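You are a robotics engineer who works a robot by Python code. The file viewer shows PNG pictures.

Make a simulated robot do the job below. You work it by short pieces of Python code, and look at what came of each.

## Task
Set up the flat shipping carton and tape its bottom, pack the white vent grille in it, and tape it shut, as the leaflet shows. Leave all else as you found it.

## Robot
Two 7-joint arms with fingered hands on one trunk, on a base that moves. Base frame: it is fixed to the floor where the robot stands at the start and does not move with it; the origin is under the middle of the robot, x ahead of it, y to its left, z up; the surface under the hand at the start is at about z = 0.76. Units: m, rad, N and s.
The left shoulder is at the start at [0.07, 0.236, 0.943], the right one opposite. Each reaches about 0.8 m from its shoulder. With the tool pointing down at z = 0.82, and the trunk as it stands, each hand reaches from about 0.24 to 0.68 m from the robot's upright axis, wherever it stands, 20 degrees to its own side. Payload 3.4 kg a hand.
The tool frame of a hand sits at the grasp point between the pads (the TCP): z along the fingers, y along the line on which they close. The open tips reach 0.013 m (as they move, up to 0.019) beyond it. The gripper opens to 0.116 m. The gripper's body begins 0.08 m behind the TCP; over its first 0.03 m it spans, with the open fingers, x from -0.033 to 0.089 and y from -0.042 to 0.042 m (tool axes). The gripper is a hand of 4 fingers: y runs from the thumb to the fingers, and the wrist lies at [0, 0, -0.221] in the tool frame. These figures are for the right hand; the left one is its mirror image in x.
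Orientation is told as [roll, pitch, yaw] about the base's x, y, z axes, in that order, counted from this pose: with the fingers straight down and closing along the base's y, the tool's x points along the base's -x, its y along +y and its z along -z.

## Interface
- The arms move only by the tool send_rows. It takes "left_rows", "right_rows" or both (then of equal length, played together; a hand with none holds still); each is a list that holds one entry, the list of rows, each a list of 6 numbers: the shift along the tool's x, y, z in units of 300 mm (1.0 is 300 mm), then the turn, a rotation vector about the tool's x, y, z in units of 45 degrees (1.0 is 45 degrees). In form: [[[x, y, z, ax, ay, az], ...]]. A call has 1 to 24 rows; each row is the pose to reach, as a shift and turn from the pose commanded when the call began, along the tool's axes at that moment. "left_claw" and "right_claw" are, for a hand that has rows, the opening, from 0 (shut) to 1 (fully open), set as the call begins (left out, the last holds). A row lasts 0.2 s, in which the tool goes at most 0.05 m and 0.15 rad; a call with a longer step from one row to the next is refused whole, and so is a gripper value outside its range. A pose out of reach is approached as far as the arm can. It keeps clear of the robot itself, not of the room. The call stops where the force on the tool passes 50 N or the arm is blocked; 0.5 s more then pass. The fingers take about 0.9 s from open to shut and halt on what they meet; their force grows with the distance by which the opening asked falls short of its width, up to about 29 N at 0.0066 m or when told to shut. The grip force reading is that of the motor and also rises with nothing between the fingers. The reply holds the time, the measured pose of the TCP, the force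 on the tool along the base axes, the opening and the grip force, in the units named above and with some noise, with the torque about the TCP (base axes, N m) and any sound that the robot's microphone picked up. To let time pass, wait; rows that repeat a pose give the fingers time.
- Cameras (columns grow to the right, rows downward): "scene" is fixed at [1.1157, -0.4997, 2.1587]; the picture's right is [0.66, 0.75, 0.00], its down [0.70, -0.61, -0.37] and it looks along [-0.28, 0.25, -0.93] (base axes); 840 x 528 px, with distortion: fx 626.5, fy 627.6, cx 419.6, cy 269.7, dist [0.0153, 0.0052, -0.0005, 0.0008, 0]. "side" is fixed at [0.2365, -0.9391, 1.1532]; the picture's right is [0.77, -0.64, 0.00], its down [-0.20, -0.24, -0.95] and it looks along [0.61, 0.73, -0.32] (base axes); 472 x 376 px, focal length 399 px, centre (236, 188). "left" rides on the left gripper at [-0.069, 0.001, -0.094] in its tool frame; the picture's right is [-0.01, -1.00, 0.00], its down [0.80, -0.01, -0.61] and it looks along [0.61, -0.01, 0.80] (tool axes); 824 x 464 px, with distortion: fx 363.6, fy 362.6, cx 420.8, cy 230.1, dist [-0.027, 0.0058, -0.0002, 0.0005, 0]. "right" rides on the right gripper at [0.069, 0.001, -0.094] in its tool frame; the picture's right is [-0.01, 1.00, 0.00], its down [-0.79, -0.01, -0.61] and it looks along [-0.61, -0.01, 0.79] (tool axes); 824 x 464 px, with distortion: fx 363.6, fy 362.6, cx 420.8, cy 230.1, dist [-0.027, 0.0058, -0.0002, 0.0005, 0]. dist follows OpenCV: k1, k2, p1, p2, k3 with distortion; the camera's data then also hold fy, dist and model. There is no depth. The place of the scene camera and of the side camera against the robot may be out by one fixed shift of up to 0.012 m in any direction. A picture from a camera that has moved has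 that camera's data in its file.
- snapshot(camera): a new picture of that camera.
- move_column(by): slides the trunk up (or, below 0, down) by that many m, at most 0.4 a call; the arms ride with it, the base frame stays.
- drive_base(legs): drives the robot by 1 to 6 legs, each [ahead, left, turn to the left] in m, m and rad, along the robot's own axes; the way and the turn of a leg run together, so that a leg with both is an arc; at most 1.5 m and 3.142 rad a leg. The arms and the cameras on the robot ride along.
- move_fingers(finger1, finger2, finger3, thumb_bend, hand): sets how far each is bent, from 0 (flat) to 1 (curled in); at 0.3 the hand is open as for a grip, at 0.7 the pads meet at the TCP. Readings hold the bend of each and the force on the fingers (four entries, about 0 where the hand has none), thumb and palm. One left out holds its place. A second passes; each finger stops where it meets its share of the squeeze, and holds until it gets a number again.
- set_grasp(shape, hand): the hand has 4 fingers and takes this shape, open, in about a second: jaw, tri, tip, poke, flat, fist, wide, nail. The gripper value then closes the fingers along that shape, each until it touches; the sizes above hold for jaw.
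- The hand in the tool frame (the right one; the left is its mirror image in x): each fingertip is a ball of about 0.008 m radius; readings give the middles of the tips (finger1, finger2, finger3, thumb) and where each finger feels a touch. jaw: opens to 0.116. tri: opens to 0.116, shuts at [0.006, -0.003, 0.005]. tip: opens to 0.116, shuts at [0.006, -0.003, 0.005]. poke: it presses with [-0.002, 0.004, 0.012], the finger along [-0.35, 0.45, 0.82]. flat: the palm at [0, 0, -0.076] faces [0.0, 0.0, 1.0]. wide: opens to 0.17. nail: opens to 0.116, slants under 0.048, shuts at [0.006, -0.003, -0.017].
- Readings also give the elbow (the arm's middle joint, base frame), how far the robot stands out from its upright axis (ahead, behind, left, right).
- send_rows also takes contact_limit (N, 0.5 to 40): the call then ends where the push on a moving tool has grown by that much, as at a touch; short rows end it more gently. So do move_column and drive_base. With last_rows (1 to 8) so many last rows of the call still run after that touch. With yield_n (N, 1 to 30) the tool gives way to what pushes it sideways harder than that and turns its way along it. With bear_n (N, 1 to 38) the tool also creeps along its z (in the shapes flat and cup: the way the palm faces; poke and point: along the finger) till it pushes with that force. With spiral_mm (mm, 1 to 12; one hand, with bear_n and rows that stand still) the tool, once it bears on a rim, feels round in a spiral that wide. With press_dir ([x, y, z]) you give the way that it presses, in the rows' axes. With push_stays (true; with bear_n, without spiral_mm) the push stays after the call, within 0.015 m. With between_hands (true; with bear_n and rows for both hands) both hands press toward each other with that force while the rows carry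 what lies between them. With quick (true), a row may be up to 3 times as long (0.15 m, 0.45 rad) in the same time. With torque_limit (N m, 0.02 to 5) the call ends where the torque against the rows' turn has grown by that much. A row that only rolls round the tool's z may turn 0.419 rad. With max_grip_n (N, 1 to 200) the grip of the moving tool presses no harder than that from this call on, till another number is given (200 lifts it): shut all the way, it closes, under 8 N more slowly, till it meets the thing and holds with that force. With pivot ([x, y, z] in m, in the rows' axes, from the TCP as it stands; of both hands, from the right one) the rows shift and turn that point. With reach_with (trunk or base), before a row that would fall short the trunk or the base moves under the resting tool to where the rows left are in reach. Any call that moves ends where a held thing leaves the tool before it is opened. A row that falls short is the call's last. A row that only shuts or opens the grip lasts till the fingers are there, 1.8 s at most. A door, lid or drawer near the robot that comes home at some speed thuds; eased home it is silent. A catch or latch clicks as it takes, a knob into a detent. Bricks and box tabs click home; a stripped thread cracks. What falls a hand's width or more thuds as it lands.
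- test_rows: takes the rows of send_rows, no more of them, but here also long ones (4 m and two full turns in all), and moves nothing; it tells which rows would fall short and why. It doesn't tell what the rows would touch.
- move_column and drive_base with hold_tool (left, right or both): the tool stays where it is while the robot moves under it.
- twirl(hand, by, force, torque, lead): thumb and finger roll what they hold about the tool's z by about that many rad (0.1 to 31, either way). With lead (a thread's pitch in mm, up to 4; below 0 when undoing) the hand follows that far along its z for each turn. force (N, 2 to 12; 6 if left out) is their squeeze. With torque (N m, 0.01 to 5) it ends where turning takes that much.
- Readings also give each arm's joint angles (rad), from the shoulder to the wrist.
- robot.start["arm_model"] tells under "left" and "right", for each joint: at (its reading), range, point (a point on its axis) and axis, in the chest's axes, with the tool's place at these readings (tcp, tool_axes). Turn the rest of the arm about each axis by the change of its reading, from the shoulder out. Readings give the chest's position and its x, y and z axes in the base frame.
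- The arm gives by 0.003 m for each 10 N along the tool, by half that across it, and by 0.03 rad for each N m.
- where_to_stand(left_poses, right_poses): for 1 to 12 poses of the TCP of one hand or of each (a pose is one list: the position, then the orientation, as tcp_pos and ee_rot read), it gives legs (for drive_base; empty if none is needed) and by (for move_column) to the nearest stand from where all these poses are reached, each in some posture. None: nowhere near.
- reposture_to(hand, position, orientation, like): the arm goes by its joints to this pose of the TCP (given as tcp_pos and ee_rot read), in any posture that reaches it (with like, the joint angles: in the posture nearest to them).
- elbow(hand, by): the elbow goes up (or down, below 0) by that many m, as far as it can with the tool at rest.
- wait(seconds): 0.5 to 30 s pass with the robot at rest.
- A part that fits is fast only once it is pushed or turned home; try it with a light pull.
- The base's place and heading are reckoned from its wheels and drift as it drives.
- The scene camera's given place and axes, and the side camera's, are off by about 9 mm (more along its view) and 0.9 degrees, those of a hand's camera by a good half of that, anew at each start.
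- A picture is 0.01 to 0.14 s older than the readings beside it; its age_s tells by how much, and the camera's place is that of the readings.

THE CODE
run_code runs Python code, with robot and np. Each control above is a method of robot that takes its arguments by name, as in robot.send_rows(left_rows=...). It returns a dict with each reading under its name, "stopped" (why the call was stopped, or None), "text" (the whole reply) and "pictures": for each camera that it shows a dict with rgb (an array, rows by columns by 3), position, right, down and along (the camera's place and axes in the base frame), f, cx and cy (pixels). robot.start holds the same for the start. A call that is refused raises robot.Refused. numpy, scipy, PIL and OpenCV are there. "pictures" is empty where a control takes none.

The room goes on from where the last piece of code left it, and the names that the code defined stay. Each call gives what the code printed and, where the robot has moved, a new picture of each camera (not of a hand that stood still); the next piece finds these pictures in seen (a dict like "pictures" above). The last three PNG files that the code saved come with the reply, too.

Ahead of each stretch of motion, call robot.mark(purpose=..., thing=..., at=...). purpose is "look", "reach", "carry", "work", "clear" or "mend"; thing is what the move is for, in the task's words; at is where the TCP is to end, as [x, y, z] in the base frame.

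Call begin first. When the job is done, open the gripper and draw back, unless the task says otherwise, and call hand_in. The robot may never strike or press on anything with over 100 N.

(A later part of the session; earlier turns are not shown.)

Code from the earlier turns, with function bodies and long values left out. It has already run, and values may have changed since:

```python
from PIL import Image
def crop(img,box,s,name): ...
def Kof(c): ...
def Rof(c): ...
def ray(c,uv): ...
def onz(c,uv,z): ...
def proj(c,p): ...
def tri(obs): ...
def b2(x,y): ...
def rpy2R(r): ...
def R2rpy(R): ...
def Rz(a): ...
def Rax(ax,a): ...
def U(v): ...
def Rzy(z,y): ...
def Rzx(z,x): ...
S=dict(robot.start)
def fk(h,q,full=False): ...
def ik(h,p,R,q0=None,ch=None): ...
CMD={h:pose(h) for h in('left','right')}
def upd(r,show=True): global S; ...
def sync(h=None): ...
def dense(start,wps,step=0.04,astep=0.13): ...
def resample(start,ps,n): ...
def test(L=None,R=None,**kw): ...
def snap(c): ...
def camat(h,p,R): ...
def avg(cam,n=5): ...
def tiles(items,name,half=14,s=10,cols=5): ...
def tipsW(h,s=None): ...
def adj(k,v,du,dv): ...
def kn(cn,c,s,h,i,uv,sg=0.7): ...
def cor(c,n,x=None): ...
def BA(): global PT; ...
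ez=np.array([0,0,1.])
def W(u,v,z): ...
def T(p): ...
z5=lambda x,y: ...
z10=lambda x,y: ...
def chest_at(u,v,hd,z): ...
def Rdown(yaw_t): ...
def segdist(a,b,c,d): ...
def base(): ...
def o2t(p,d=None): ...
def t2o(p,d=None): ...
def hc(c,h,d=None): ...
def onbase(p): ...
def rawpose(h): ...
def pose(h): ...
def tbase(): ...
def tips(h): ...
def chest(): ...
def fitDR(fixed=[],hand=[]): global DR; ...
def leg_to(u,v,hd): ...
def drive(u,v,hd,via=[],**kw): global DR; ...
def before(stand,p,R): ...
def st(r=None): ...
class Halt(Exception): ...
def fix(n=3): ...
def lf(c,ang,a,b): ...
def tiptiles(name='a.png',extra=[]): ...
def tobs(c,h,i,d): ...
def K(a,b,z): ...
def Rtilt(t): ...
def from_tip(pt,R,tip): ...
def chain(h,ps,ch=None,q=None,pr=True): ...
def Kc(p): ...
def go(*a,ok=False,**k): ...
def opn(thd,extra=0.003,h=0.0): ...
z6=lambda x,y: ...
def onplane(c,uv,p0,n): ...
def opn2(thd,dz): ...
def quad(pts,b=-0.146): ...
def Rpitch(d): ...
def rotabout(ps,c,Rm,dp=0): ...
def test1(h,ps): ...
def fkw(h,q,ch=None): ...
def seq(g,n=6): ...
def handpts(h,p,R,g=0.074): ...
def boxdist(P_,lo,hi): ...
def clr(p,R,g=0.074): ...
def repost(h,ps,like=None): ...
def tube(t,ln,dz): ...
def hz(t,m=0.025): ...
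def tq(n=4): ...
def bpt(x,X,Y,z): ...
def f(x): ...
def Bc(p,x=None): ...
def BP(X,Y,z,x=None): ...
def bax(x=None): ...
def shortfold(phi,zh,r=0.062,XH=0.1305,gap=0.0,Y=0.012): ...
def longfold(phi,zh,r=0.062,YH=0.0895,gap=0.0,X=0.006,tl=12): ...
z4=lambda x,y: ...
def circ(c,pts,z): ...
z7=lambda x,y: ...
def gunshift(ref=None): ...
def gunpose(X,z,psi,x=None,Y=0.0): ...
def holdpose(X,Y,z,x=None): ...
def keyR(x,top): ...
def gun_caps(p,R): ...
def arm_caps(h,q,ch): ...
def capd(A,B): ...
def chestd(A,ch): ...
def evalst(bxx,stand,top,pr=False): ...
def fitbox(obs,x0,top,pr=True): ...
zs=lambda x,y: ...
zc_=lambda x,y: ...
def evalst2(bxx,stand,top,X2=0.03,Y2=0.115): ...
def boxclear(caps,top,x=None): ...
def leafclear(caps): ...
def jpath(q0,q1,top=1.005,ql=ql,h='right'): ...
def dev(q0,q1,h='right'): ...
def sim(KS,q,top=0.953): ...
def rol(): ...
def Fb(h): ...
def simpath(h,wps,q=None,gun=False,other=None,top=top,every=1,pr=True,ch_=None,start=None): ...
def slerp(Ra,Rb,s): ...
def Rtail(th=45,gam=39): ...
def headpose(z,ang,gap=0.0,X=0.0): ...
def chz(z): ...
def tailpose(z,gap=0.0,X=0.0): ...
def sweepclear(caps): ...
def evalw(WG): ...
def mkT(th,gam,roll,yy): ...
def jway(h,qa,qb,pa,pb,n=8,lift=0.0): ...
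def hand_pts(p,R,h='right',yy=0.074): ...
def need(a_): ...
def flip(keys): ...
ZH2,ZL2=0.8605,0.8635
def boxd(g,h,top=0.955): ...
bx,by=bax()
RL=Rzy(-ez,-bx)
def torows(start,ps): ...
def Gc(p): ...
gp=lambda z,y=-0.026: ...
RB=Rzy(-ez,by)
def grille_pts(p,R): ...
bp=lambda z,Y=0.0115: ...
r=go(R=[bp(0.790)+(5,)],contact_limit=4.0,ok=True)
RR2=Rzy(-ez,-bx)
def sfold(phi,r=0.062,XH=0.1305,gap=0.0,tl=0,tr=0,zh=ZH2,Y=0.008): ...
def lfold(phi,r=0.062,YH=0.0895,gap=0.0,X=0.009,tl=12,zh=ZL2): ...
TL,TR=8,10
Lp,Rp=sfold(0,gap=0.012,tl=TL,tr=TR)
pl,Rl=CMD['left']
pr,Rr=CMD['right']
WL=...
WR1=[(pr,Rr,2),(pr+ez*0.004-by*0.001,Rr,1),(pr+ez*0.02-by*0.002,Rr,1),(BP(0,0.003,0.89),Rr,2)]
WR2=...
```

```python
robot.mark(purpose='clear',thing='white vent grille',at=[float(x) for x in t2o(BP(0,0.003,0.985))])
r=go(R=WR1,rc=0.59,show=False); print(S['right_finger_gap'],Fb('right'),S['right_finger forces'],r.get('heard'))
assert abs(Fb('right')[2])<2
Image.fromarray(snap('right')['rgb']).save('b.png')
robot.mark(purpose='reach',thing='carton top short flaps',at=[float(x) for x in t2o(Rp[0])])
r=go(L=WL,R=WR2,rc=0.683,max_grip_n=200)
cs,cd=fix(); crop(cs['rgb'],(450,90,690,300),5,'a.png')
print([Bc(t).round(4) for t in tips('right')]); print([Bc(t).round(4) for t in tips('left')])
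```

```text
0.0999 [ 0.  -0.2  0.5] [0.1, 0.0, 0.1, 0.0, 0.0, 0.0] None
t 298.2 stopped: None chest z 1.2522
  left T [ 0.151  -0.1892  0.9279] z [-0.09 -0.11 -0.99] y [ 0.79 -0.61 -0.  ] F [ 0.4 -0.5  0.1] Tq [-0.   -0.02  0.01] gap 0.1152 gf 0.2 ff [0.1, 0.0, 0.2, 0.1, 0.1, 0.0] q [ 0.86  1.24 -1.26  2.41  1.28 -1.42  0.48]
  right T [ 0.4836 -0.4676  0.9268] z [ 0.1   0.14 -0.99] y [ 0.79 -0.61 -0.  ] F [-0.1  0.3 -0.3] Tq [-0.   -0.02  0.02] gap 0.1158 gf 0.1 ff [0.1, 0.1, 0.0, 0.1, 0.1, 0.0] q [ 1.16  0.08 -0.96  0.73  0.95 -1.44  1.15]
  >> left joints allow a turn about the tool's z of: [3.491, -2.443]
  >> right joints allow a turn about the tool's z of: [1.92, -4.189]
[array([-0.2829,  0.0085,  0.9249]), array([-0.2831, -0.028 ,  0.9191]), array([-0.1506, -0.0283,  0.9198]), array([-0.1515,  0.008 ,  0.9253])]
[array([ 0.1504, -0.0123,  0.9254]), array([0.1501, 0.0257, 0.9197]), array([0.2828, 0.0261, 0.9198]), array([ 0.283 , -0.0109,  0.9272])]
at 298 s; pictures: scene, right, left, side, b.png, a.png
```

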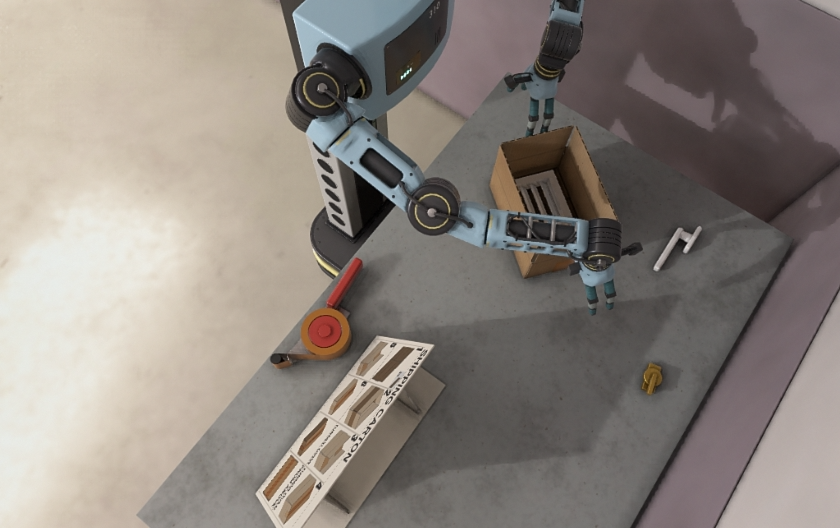

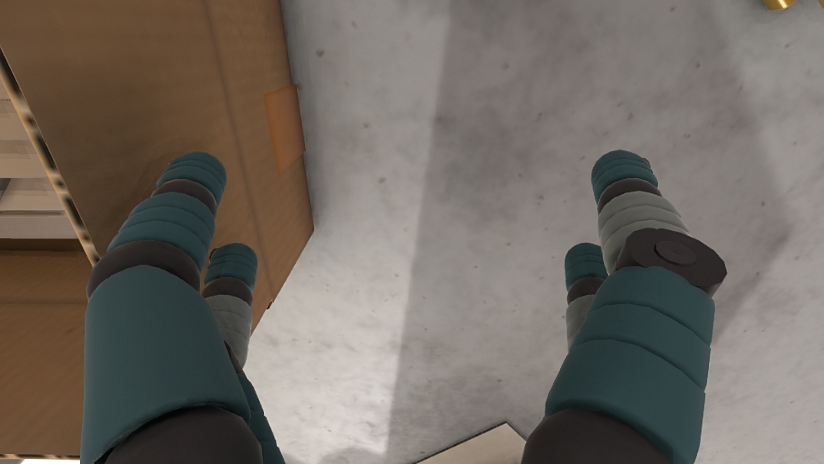

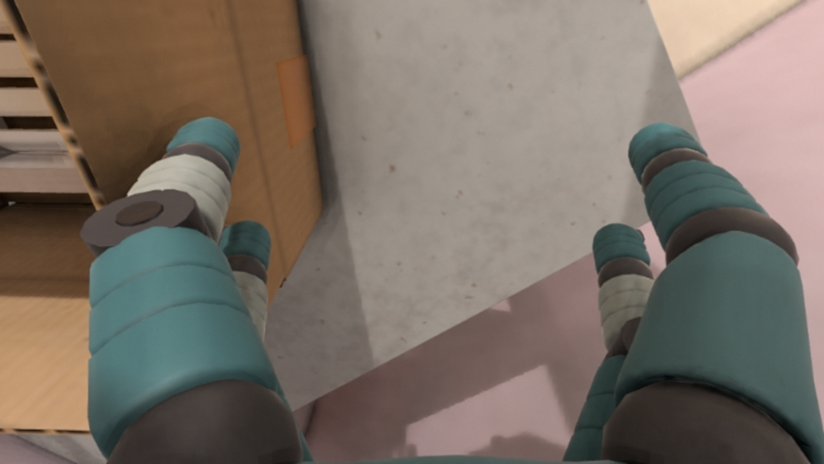

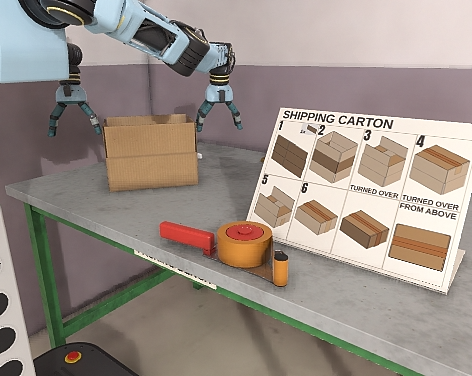

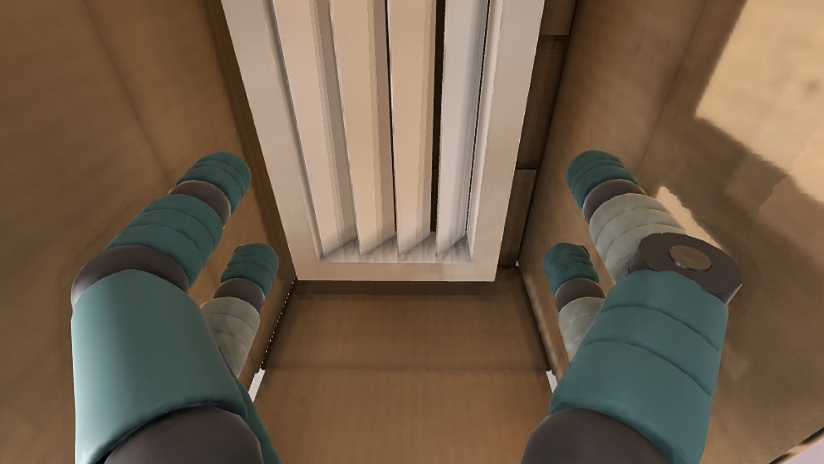

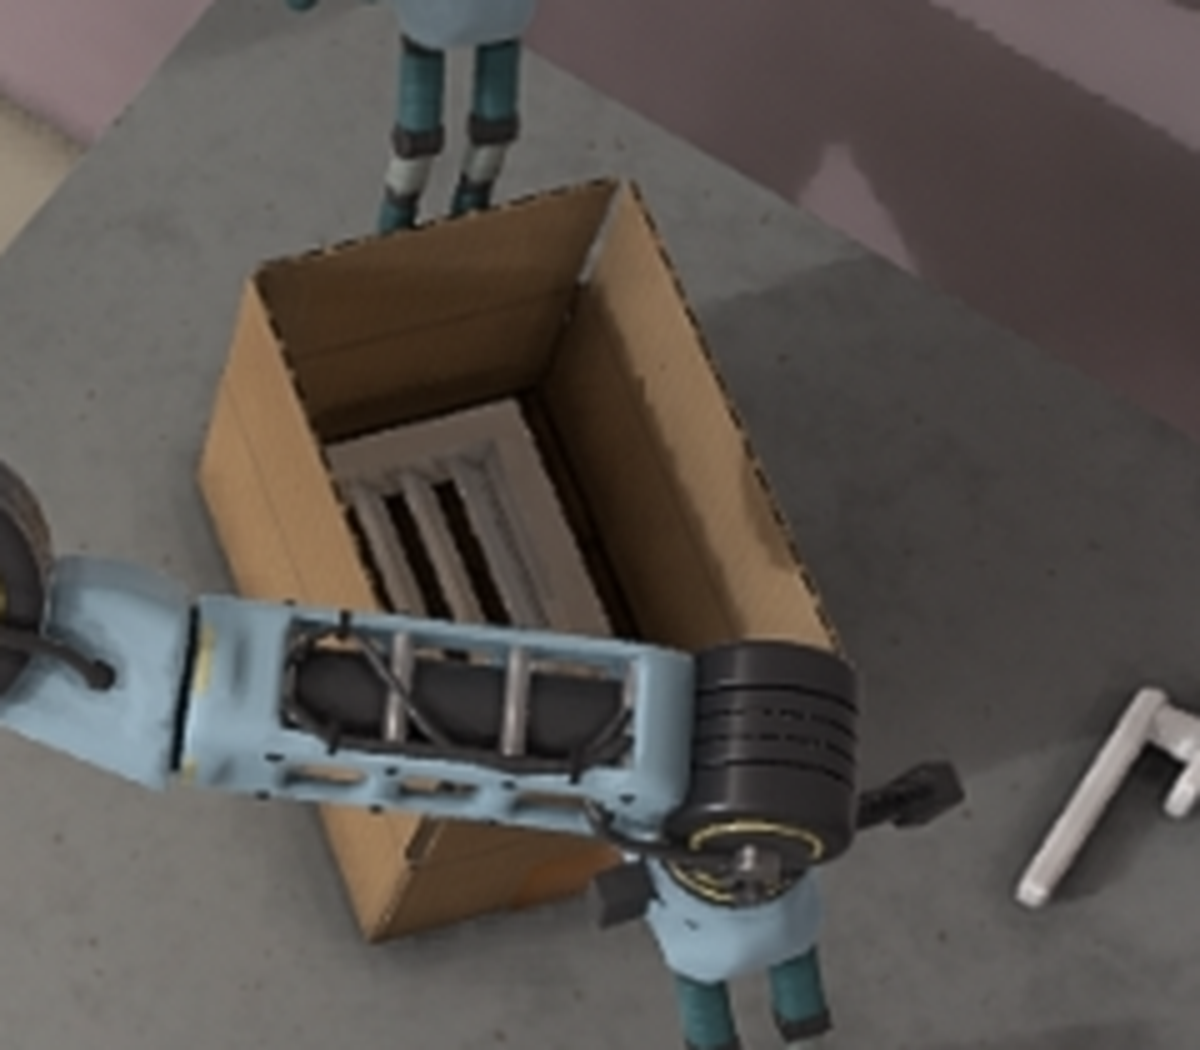

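```python
seq=[sfold(ph,tl=TL,tr=TR) for ph in list(np.linspace(0,120,13))+[126,126]]
Ls=[s[0]+(1,) for s in seq]; Rs=[s[1]+(1,) for s in seq]
t=test(L=Ls,R=Rs); assert 'every row' in t['text']
robot.mark(purpose='work',thing='fold the top short flaps',at=[float(x) for x in t2o(seq[-1][1][0])])
r=go(L=Ls,R=Rs); print(Fb('left'),Fb('right'))
cs,cd=fix(); crop(cs['rgb'],(450,90,690,300),5,'a.png')
```

```text
every row is in reach
left fingertips at the last pose, as now bent (base frame): [[0.74, 0.201, 0.837], [0.755, 0.236, 0.831], [0.634, 0.288, 0.831], [0.619, 0.255, 0.837]]
right fingertips at the last pose, as now bent (base frame): [[1.004, 0.109, 0.838], [0.989, 0.074, 0.832], [0.868, 0.127, 0.832], [0.883, 0.161, 0.837]]
t 301.7 stopped: None chest z 1.2511
  left T [ 0.2122 -0.2369  0.8401] z [-0.08 -0.11 -0.99] y [ 0.79 -0.61  0.  ] F [ 1.5 -1.3  1.7] Tq [-0.07 -0.14 -0.08] gap 0.1151 gf 0.0 ff [0.1, 3.7, 0.0, 0.1, 0.0, 0.0] q [ 0.8   0.89 -1.34  2.    1.1  -1.36  0.43]
  right T [ 0.4201 -0.4196  0.8402] z [ 0.1   0.14 -0.99] y [ 0.79 -0.61 -0.01] F [-3.4  1.3  2.4] Tq [ 0.06  0.15 -0.05] gap 0.1156 gf 0.0 ff [0.0, 0.1, 3.6, 0.0, 0.0, 0.1] q [ 0.93  0.11 -1.06  0.96  0.87 -1.34  1.35]
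  >> left_touch: [-, [0.0195, 0.065, 0.0097], -, -]
  >> right_touch: [-, -, [-0.0189, -0.0647, 0.0087], -]
  >> left joints allow a turn about the tool's z of: [3.491, -3.491]
  >> right joints allow a turn about the tool's z of: [1.745, -4.363]
[-2.  -0.1  1.7] [ 3.5 -1.1  2.4]
at 302 s; pictures: scene, right, left, side, a.png
```

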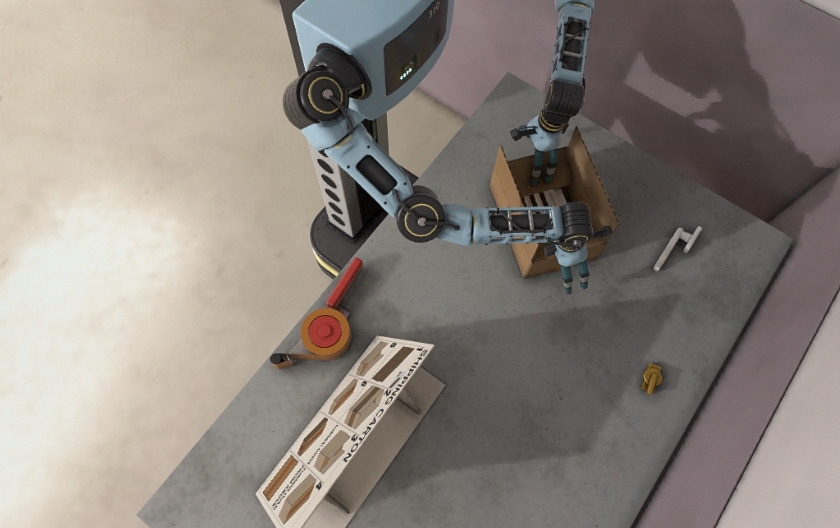

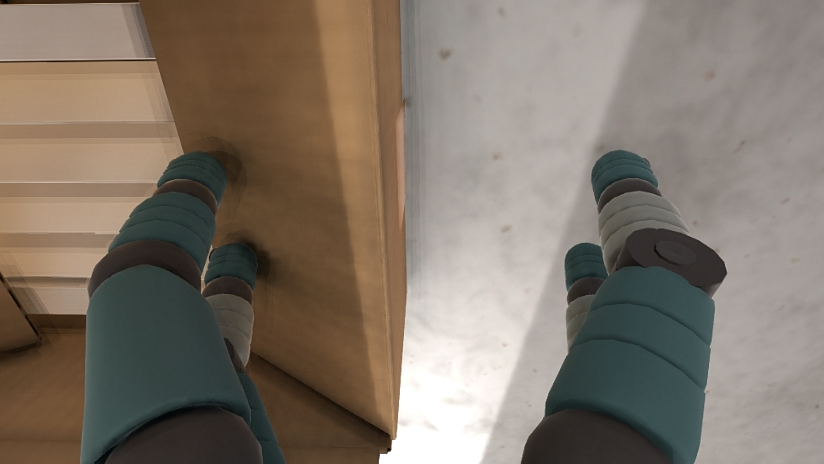

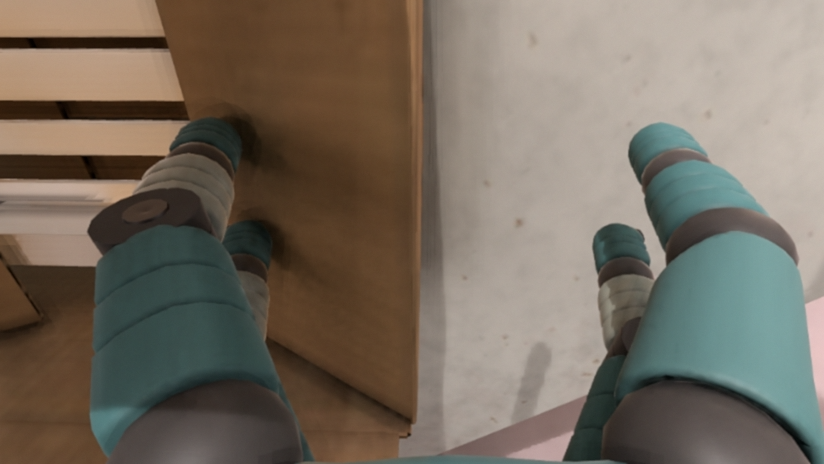

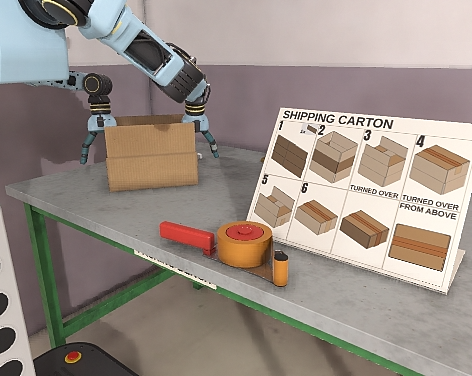

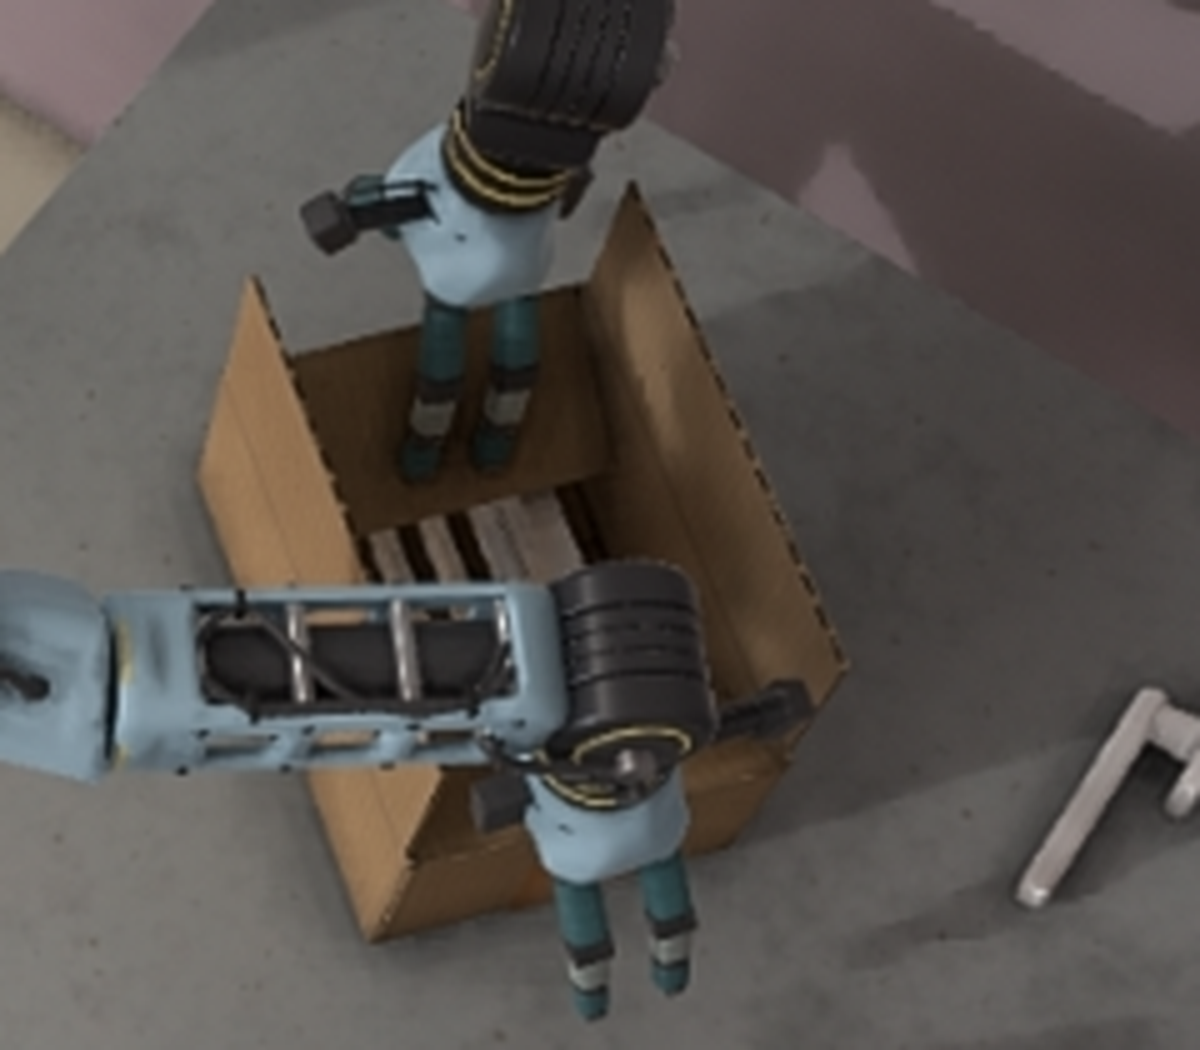

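```python
Lq,Rq=lfold(0,gap=0.012,tl=0)
b1=sfold(100,tl=TL,tr=TR); b2=sfold(72,tl=TL,tr=TR)
WL=[b1[0]+(1,),b2[0]+(1,),(BP(0.125,0.025,0.965),slerp(b2[0][1],RL,0.6),2),(BP(0.105,0.055,0.985),RL,1),(BP(0.08,0.125,0.985),RL,2),(Lq[0]+ez*0.032+by*0.004,RL,1),Lq+(2,)]
WR=[b1[1]+(1,),b2[1]+(1,),(BP(-0.125,-0.025,0.965),slerp(b2[1][1],RR2,0.6),2),(BP(-0.105,-0.055,0.985),RR2,1),(BP(-0.08,-0.125,0.985),RR2,2),(Rq[0]+ez*0.032-by*0.004,RR2,1),Rq+(2,)]
t=test(L=WL,R=WR); assert 'every row' in t['text']
robot.mark(purpose='reach',thing='carton top long flaps',at=[float(x) for x in t2o(Rq[0])])
r=go(L=WL,R=WR)
cs,cd=fix(); crop(cs['rgb'],(450,90,690,300),5,'a.png')
print([Bc(t).round(4) for t in tips('right')]); print([Bc(t).round(4) for t in tips('left')])
```

```text
every row is in reach
left fingertips at the last pose, as now bent (base frame): [[0.849, 0.287, 0.926], [0.864, 0.322, 0.926], [0.743, 0.374, 0.926], [0.728, 0.34, 0.927]]
right fingertips at the last pose, as now bent (base frame): [[0.895, 0.023, 0.925], [0.879, -0.012, 0.926], [0.758, 0.042, 0.926], [0.773, 0.075, 0.926]]
t 304.7 stopped: None chest z 1.252
  left T [ 0.3389 -0.1803  0.9316] z [-0. -0. -1.] y [ 0.79 -0.61  0.  ] F [ 0.4 -0.4 -0.1] Tq [-0.01  0.01  0.03] gap 0.1155 gf 0.1 ff [0.1, 0.0, 0.0, 0.1, 0.0, 0.0] q [ 1.06  0.82 -1.23  1.72  1.23 -1.58  0.19]
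  right T [ 0.2963 -0.4757  0.9302] z [-0.  0. -1.] y [ 0.79 -0.61 -0.  ] F [-0.4 -0.3  0.6] Tq [-0.01  0.    0.  ] gap 0.1156 gf 0.0 ff [0.0, 0.0, 0.0, 0.0, 0.1, 0.0] q [ 0.99  0.52 -1.2   1.77  1.1  -1.71  1.78]
  >> left joints allow a turn about the tool's z of: [3.142, -3.142]
  >> right joints allow a turn about the tool's z of: [1.396, -4.887]
[array([-0.1393, -0.1128,  0.9249]), array([-0.1394, -0.1498,  0.9254]), array([-0.0077, -0.1501,  0.9255]), array([-0.0079, -0.1127,  0.9257])]
[array([0.0067, 0.1096, 0.9264]), array([0.0065, 0.1479, 0.9262]), array([0.139 , 0.1485, 0.926 ]), array([0.1393, 0.1108, 0.9282])]
at 305 s; pictures: scene, right, left, side, a.png
```

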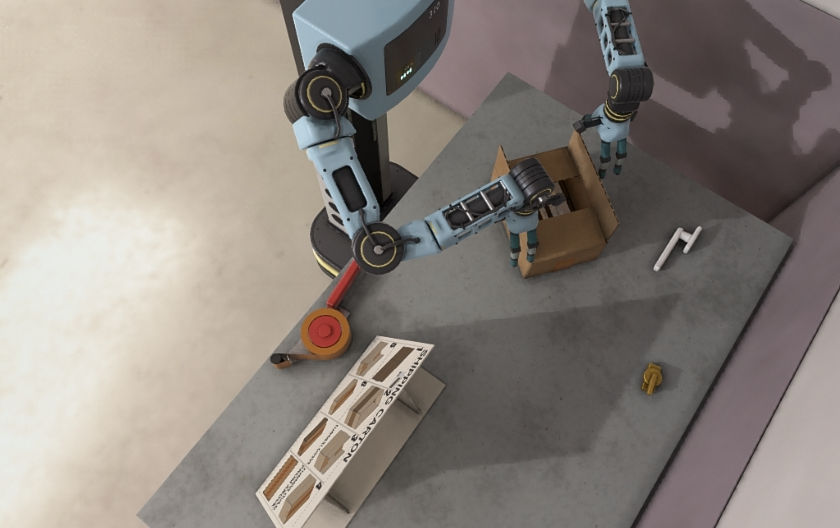

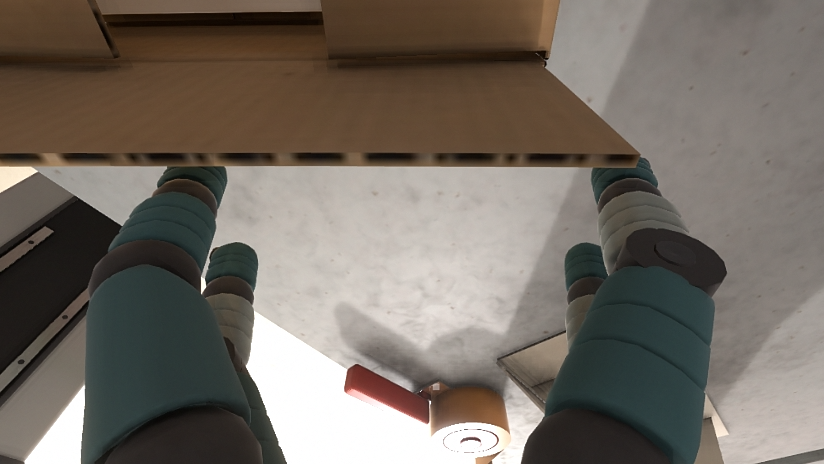

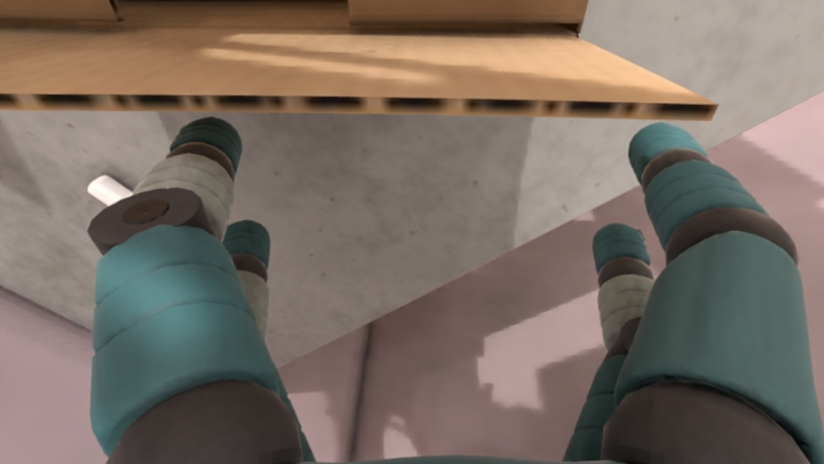

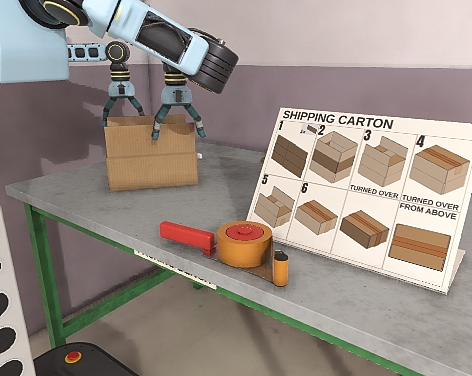

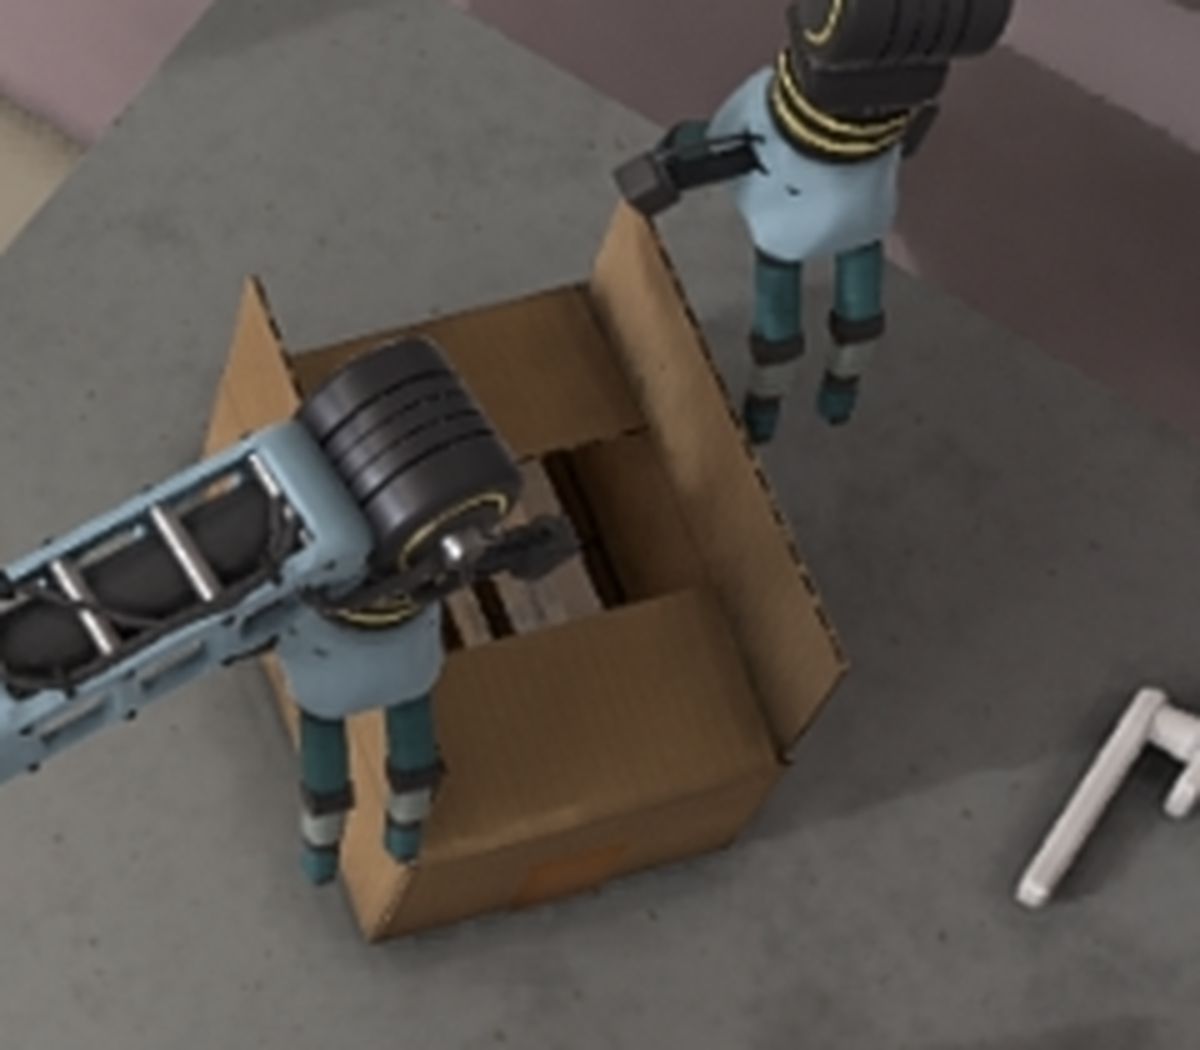

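```python
seq=[lfold(ph,tl=0) for ph in list(np.linspace(0,90,10))+[90.5,90.5]]
Ls=[s[0]+(1,) for s in seq]; Rs=[s[1]+(1,) for s in seq]
t=test(L=Ls,R=Rs); assert 'every row' in t['text']
robot.mark(purpose='work',thing='fold the top long flaps',at=[float(x) for x in t2o(seq[-1][1][0])])
r=go(L=Ls,R=Rs); print(Fb('left'),Fb('right'))
cs,cd=fix(); crop(cs['rgb'],(450,90,690,300),5,'a.png'); crop(cd['rgb'],(80,90,220,200),7,'b.png')
print([Bc(t).round(4) for t in tips('right')]); print([Bc(t).round(4) for t in tips('left')])
```

```text
every row is in reach
left fingertips at the last pose, as now bent (base frame): [[0.815, 0.21, 0.873], [0.83, 0.245, 0.873], [0.709, 0.297, 0.873], [0.695, 0.263, 0.874]]
right fingertips at the last pose, as now bent (base frame): [[0.928, 0.1, 0.873], [0.913, 0.065, 0.874], [0.792, 0.118, 0.873], [0.807, 0.152, 0.873]]
t 306.5 stopped: stopped in row 7 (left hand): the force on the tool passed its limit at 54 N (the readings are from after the stop); the commanded pose is now the measured one chest z 1.2531
  left T [ 0.3156 -0.2083  0.9264] z [ 0.04  0.01 -1.  ] y [ 0.88 -0.48  0.03] F [5.  9.6 5.6] Tq [-0.26 -0.23  0.68] gap 0.1146 gf 0.1 ff [11.7, 0.0, 0.0, 0.0, 0.0, 0.0] q [ 1.02  0.8  -1.23  1.84  1.15 -1.58  0.47]
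  right T [ 0.324  -0.4468  0.9256] z [-0.04  0.03 -1.  ] y [ 0.86 -0.52 -0.05] F [ -8.6 -10.9   4.1] Tq [0.19 0.15 1.04] gap 0.1167 gf 0.0 ff [0.8, 0.0, 0.0, 0.0, 15.2, 0.1] q [ 1.05  0.38 -1.22  1.54  1.13 -1.67  1.59]
  >> left_touch: [[-0.0232, 0.067, 0.0044], -, -, -]
  >> right_touch: [[0.0183, 0.0491, -0.0265], -, -, [0.0236, -0.0678, 0.0056]]
  >> left joints allow a turn about the tool's z of: [3.491, -2.967]
  >> right joints allow a turn about the tool's z of: [1.571, -4.712]
  >> stops so far: 1, the hardest at 54 N
  >> stopped in row 7 (left hand): the force on the tool passed its limit at 54 N (the readings are from after the stop); the commanded pose is now the measured one
Traceback (most recent call last):
  File "code138", line 5, in <module>
    r=go(L=Ls,R=Rs); print(Fb('left'),Fb('right'))
  File "code32", line 8, in go
    if r['stopped'] and not ok: raise Halt(r['stopped'])
                                ^^^^^^^^^^^^^^^^^^^^^^^^
Halt: stopped in row 7 (left hand): the force on the tool passed its limit at 54 N (the readings are from after the stop); the commanded pose is now the measured one
at 307 s; hardest force stop 54 N; pictures: scene, right, left, side
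```

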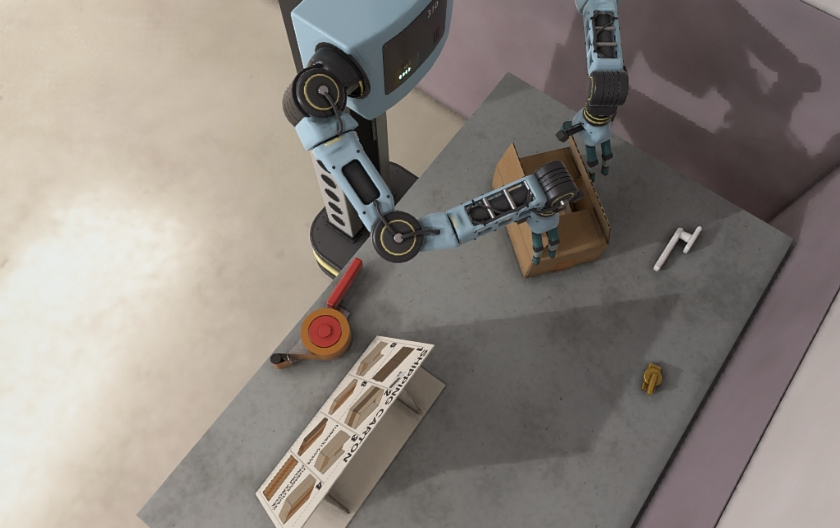

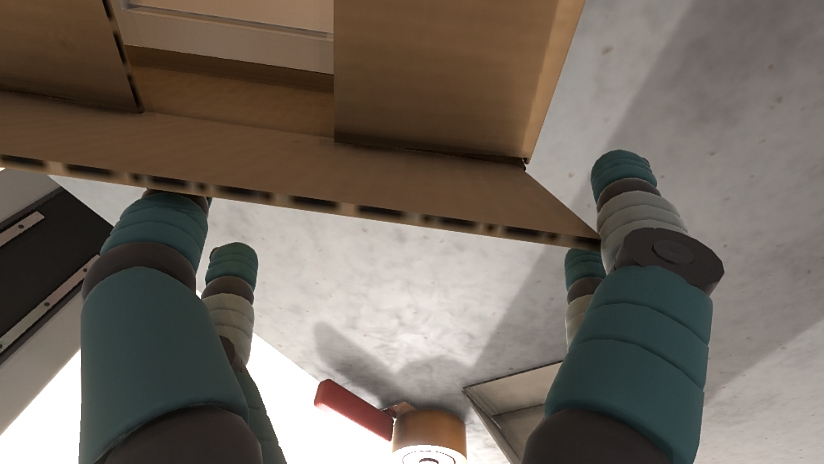

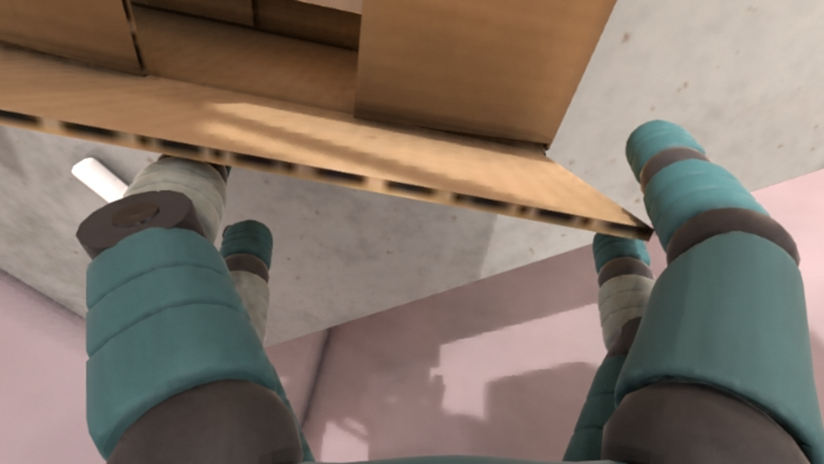

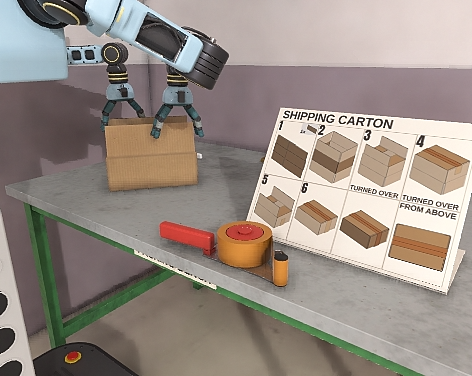

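```python
sync()
a=avg('left',4); b=avg('right',4); cs,cd=fix()
crop(a['rgb'],(60,0,680,260),2.4,'a.png'); crop(b['rgb'],(60,0,680,260),2.4,'b.png'); crop(cs['rgb'],(480,120,640,290),7,'c.png')
print([Bc(t).round(4) for t in tips('right')]); print([Bc(t).round(4) for t in tips('left')])
ca,cb=hc(a,'left'),hc(b,'right')
for nm,c,uvs,Y in(('L',ca,[(355,117),(548,146),(143,72)],0.0865),('R',cb,[(335,141),(527,160),(141,110)],-0.0865)):
    for uv in uvs: print(nm,uv,Bc(onplane(c,uv,BP(0,Y,0),by)).round(4))
```

```text
[array([-0.1408, -0.0654,  0.9173]), array([-0.1452, -0.1021,  0.9177]), array([-0.0146, -0.1178,  0.9239]), array([-0.0068, -0.0806,  0.9255])]
[array([0.005 , 0.0846, 0.9244]), array([0.0132, 0.1223, 0.9233]), array([0.1426, 0.1015, 0.9195]), array([0.1354, 0.0645, 0.9195])]
L (355, 117) [0.0392 0.0865 0.8814]
L (548, 146) [0.1189 0.0865 0.8808]
L (143, 72) [-0.0514  0.0865  0.8673]
R (335, 141) [-0.0404 -0.0865  0.8708]
R (527, 160) [-0.127  -0.0865  0.8685]
R (141, 110) [ 0.0535 -0.0865  0.8593]
at 307 s; pictures: a.png, b.png, c.png
```

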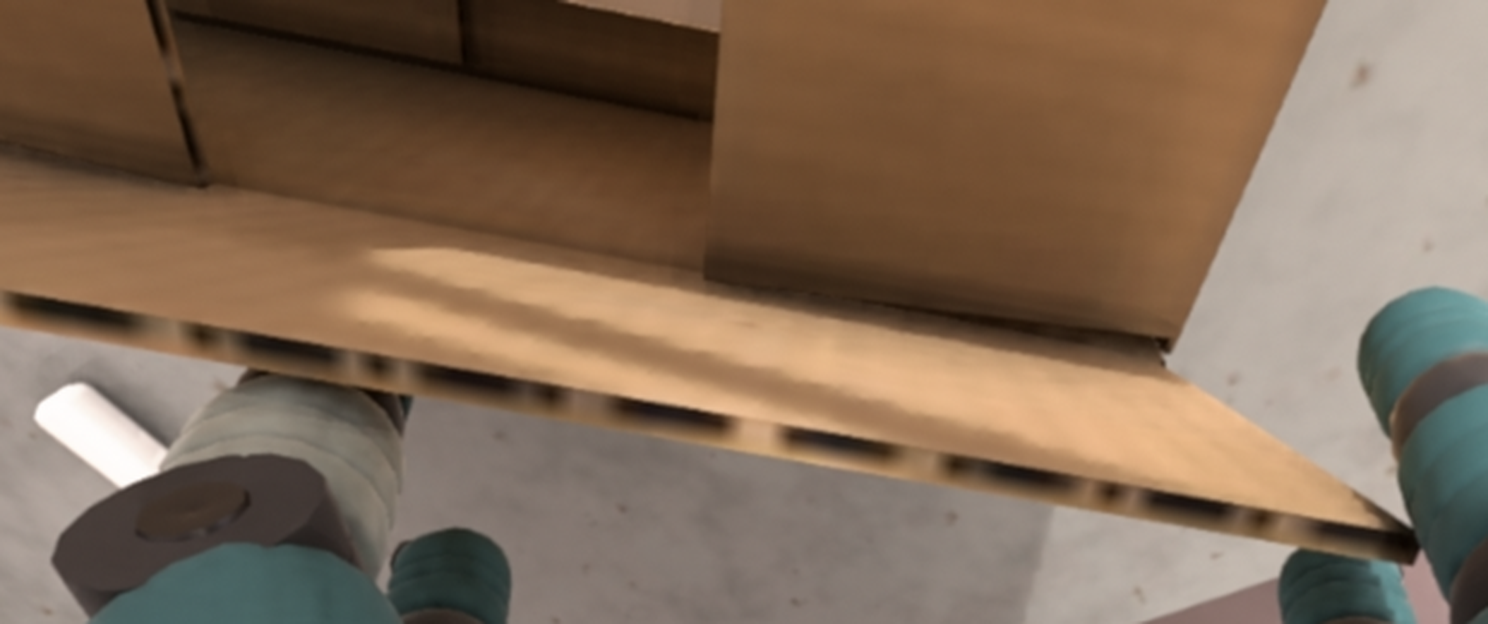

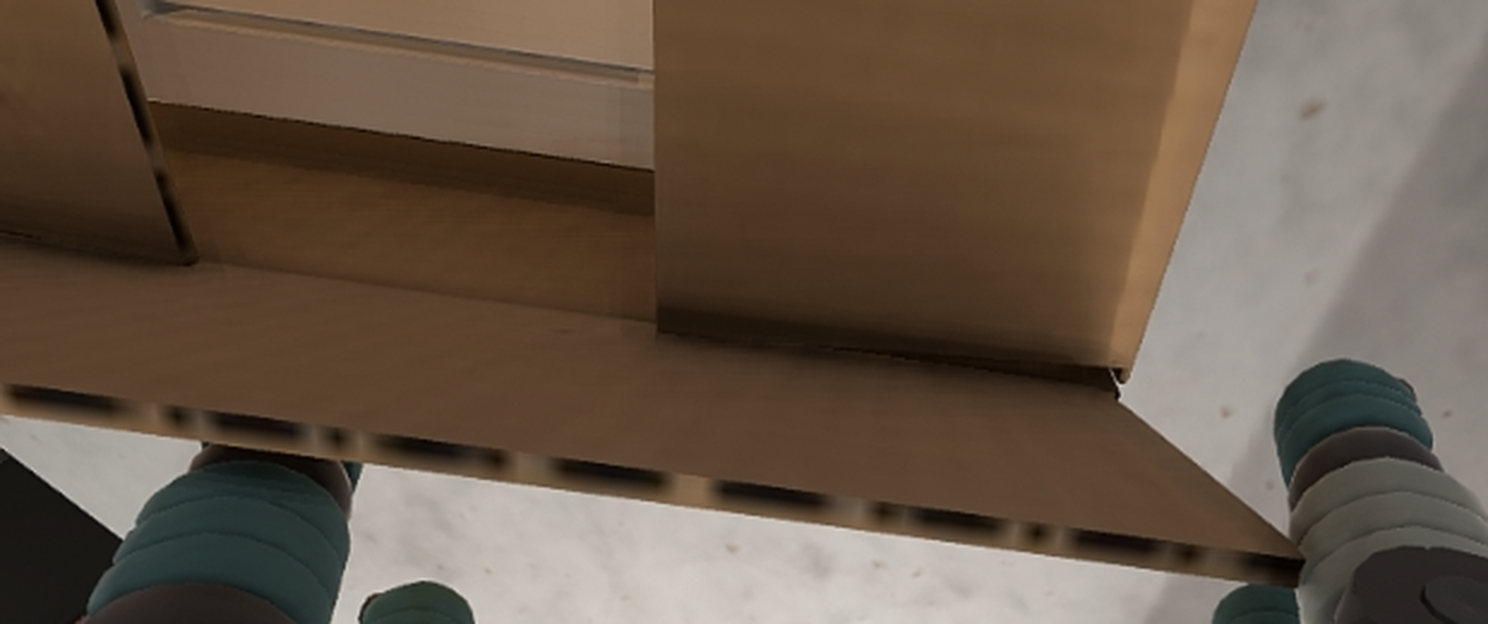

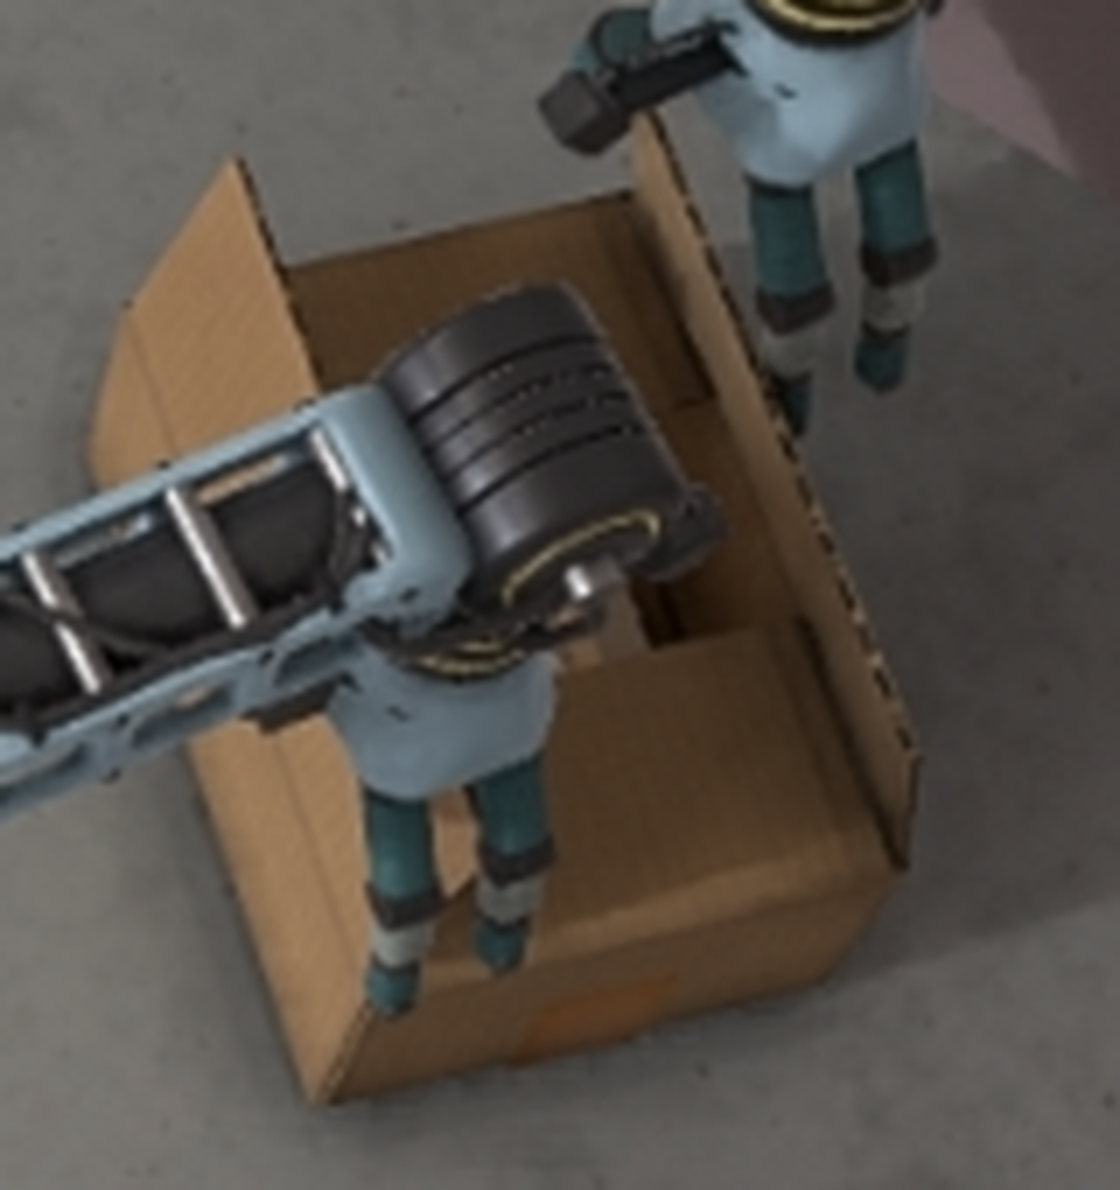

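```python
def farfold(phi,gap=0.0,X=0.045,r=0.066,dz=0.0):
    f=np.radians(phi); Y=0.0895-r*np.sin(f)+(0.0098+gap)*np.cos(f); z=ZL2+r*np.cos(f)+(0.0098+gap)*np.sin(f)+dz
    return from_tip(BP(X,Y,z),RL,[-0.019,0.066,0.005])
RH=Rax(bx,-5)@RR2
robot.mark(purpose='mend',thing='carton top flaps',at=[float(x) for x in t2o(BP(0,-0.03,0.871))])
Lq,Rq=lfold(0,gap=0.012,tl=0,X=0.013)
WL=[Lq+(3,),farfold(0,0.012)+(2,)]; WR=[Rq+(3,),(BP(-0.07,-0.128,0.985),RR2,2)]
t=test(L=WL,R=WR); assert 'every row' in t['text']
r=go(L=WL,R=WR); print(Fb('left'),Fb('right'))
cs,cd=fix(); crop(cs['rgb'],(480,120,640,290),7,'c.png')
print('flap tops',[Bc(onz(cs,(470+x/6,110+y/6),0.952)).round(4)[:2] for x,y in[(182,212)]])
```

```text
every row is in reach
left fingertips at the last pose, as now bent (base frame): [[0.816, 0.3, 0.93], [0.831, 0.335, 0.929], [0.714, 0.395, 0.931], [0.698, 0.36, 0.931]]
right fingertips at the last pose, as now bent (base frame): [[0.89, 0.031, 0.981], [0.873, -0.003, 0.982], [0.755, 0.057, 0.978], [0.77, 0.093, 0.98]]
t 309.0 stopped: None chest z 1.255
  left T [ 0.3117 -0.157   0.9345] z [-0.01  0.   -1.  ] y [ 0.75 -0.66 -0.01] F [-0.6  0.5  0.9] Tq [-0.02 -0.01  0.02] gap 0.1146 gf 0.1 ff [0.0, 0.0, 0.1, 0.0, 0.0, 0.0] q [ 1.02  0.94 -1.2   1.84  1.24 -1.58  0.14]
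  right T [ 0.2943 -0.4637  0.9837] z [ 0.01 -0.02 -1.  ] y [ 0.76 -0.65  0.02] F [ 0.9 -0.3  0.4] Tq [-0.02 -0.02 -0.01] gap 0.1156 gf 0.1 ff [0.0, 0.1, 0.1, 0.1, 0.0, 0.0] q [ 1.1   0.48 -1.19  1.8   1.17 -1.81  1.9 ]
  >> left joints allow a turn about the tool's z of: [3.142, -3.142]
  >> right joints allow a turn about the tool's z of: [1.222, -4.887]
  >> stops so far: 1, the hardest at 54 N
resync left 0.0029 0.064
resync right 0.0077 0.064
[ 0.8 -0.   0.9] [-1.   0.3  0.4]
flap tops [array([ 0.1273, -0.0913])]
at 309 s; pictures: scene, right, left, side, c.png
```

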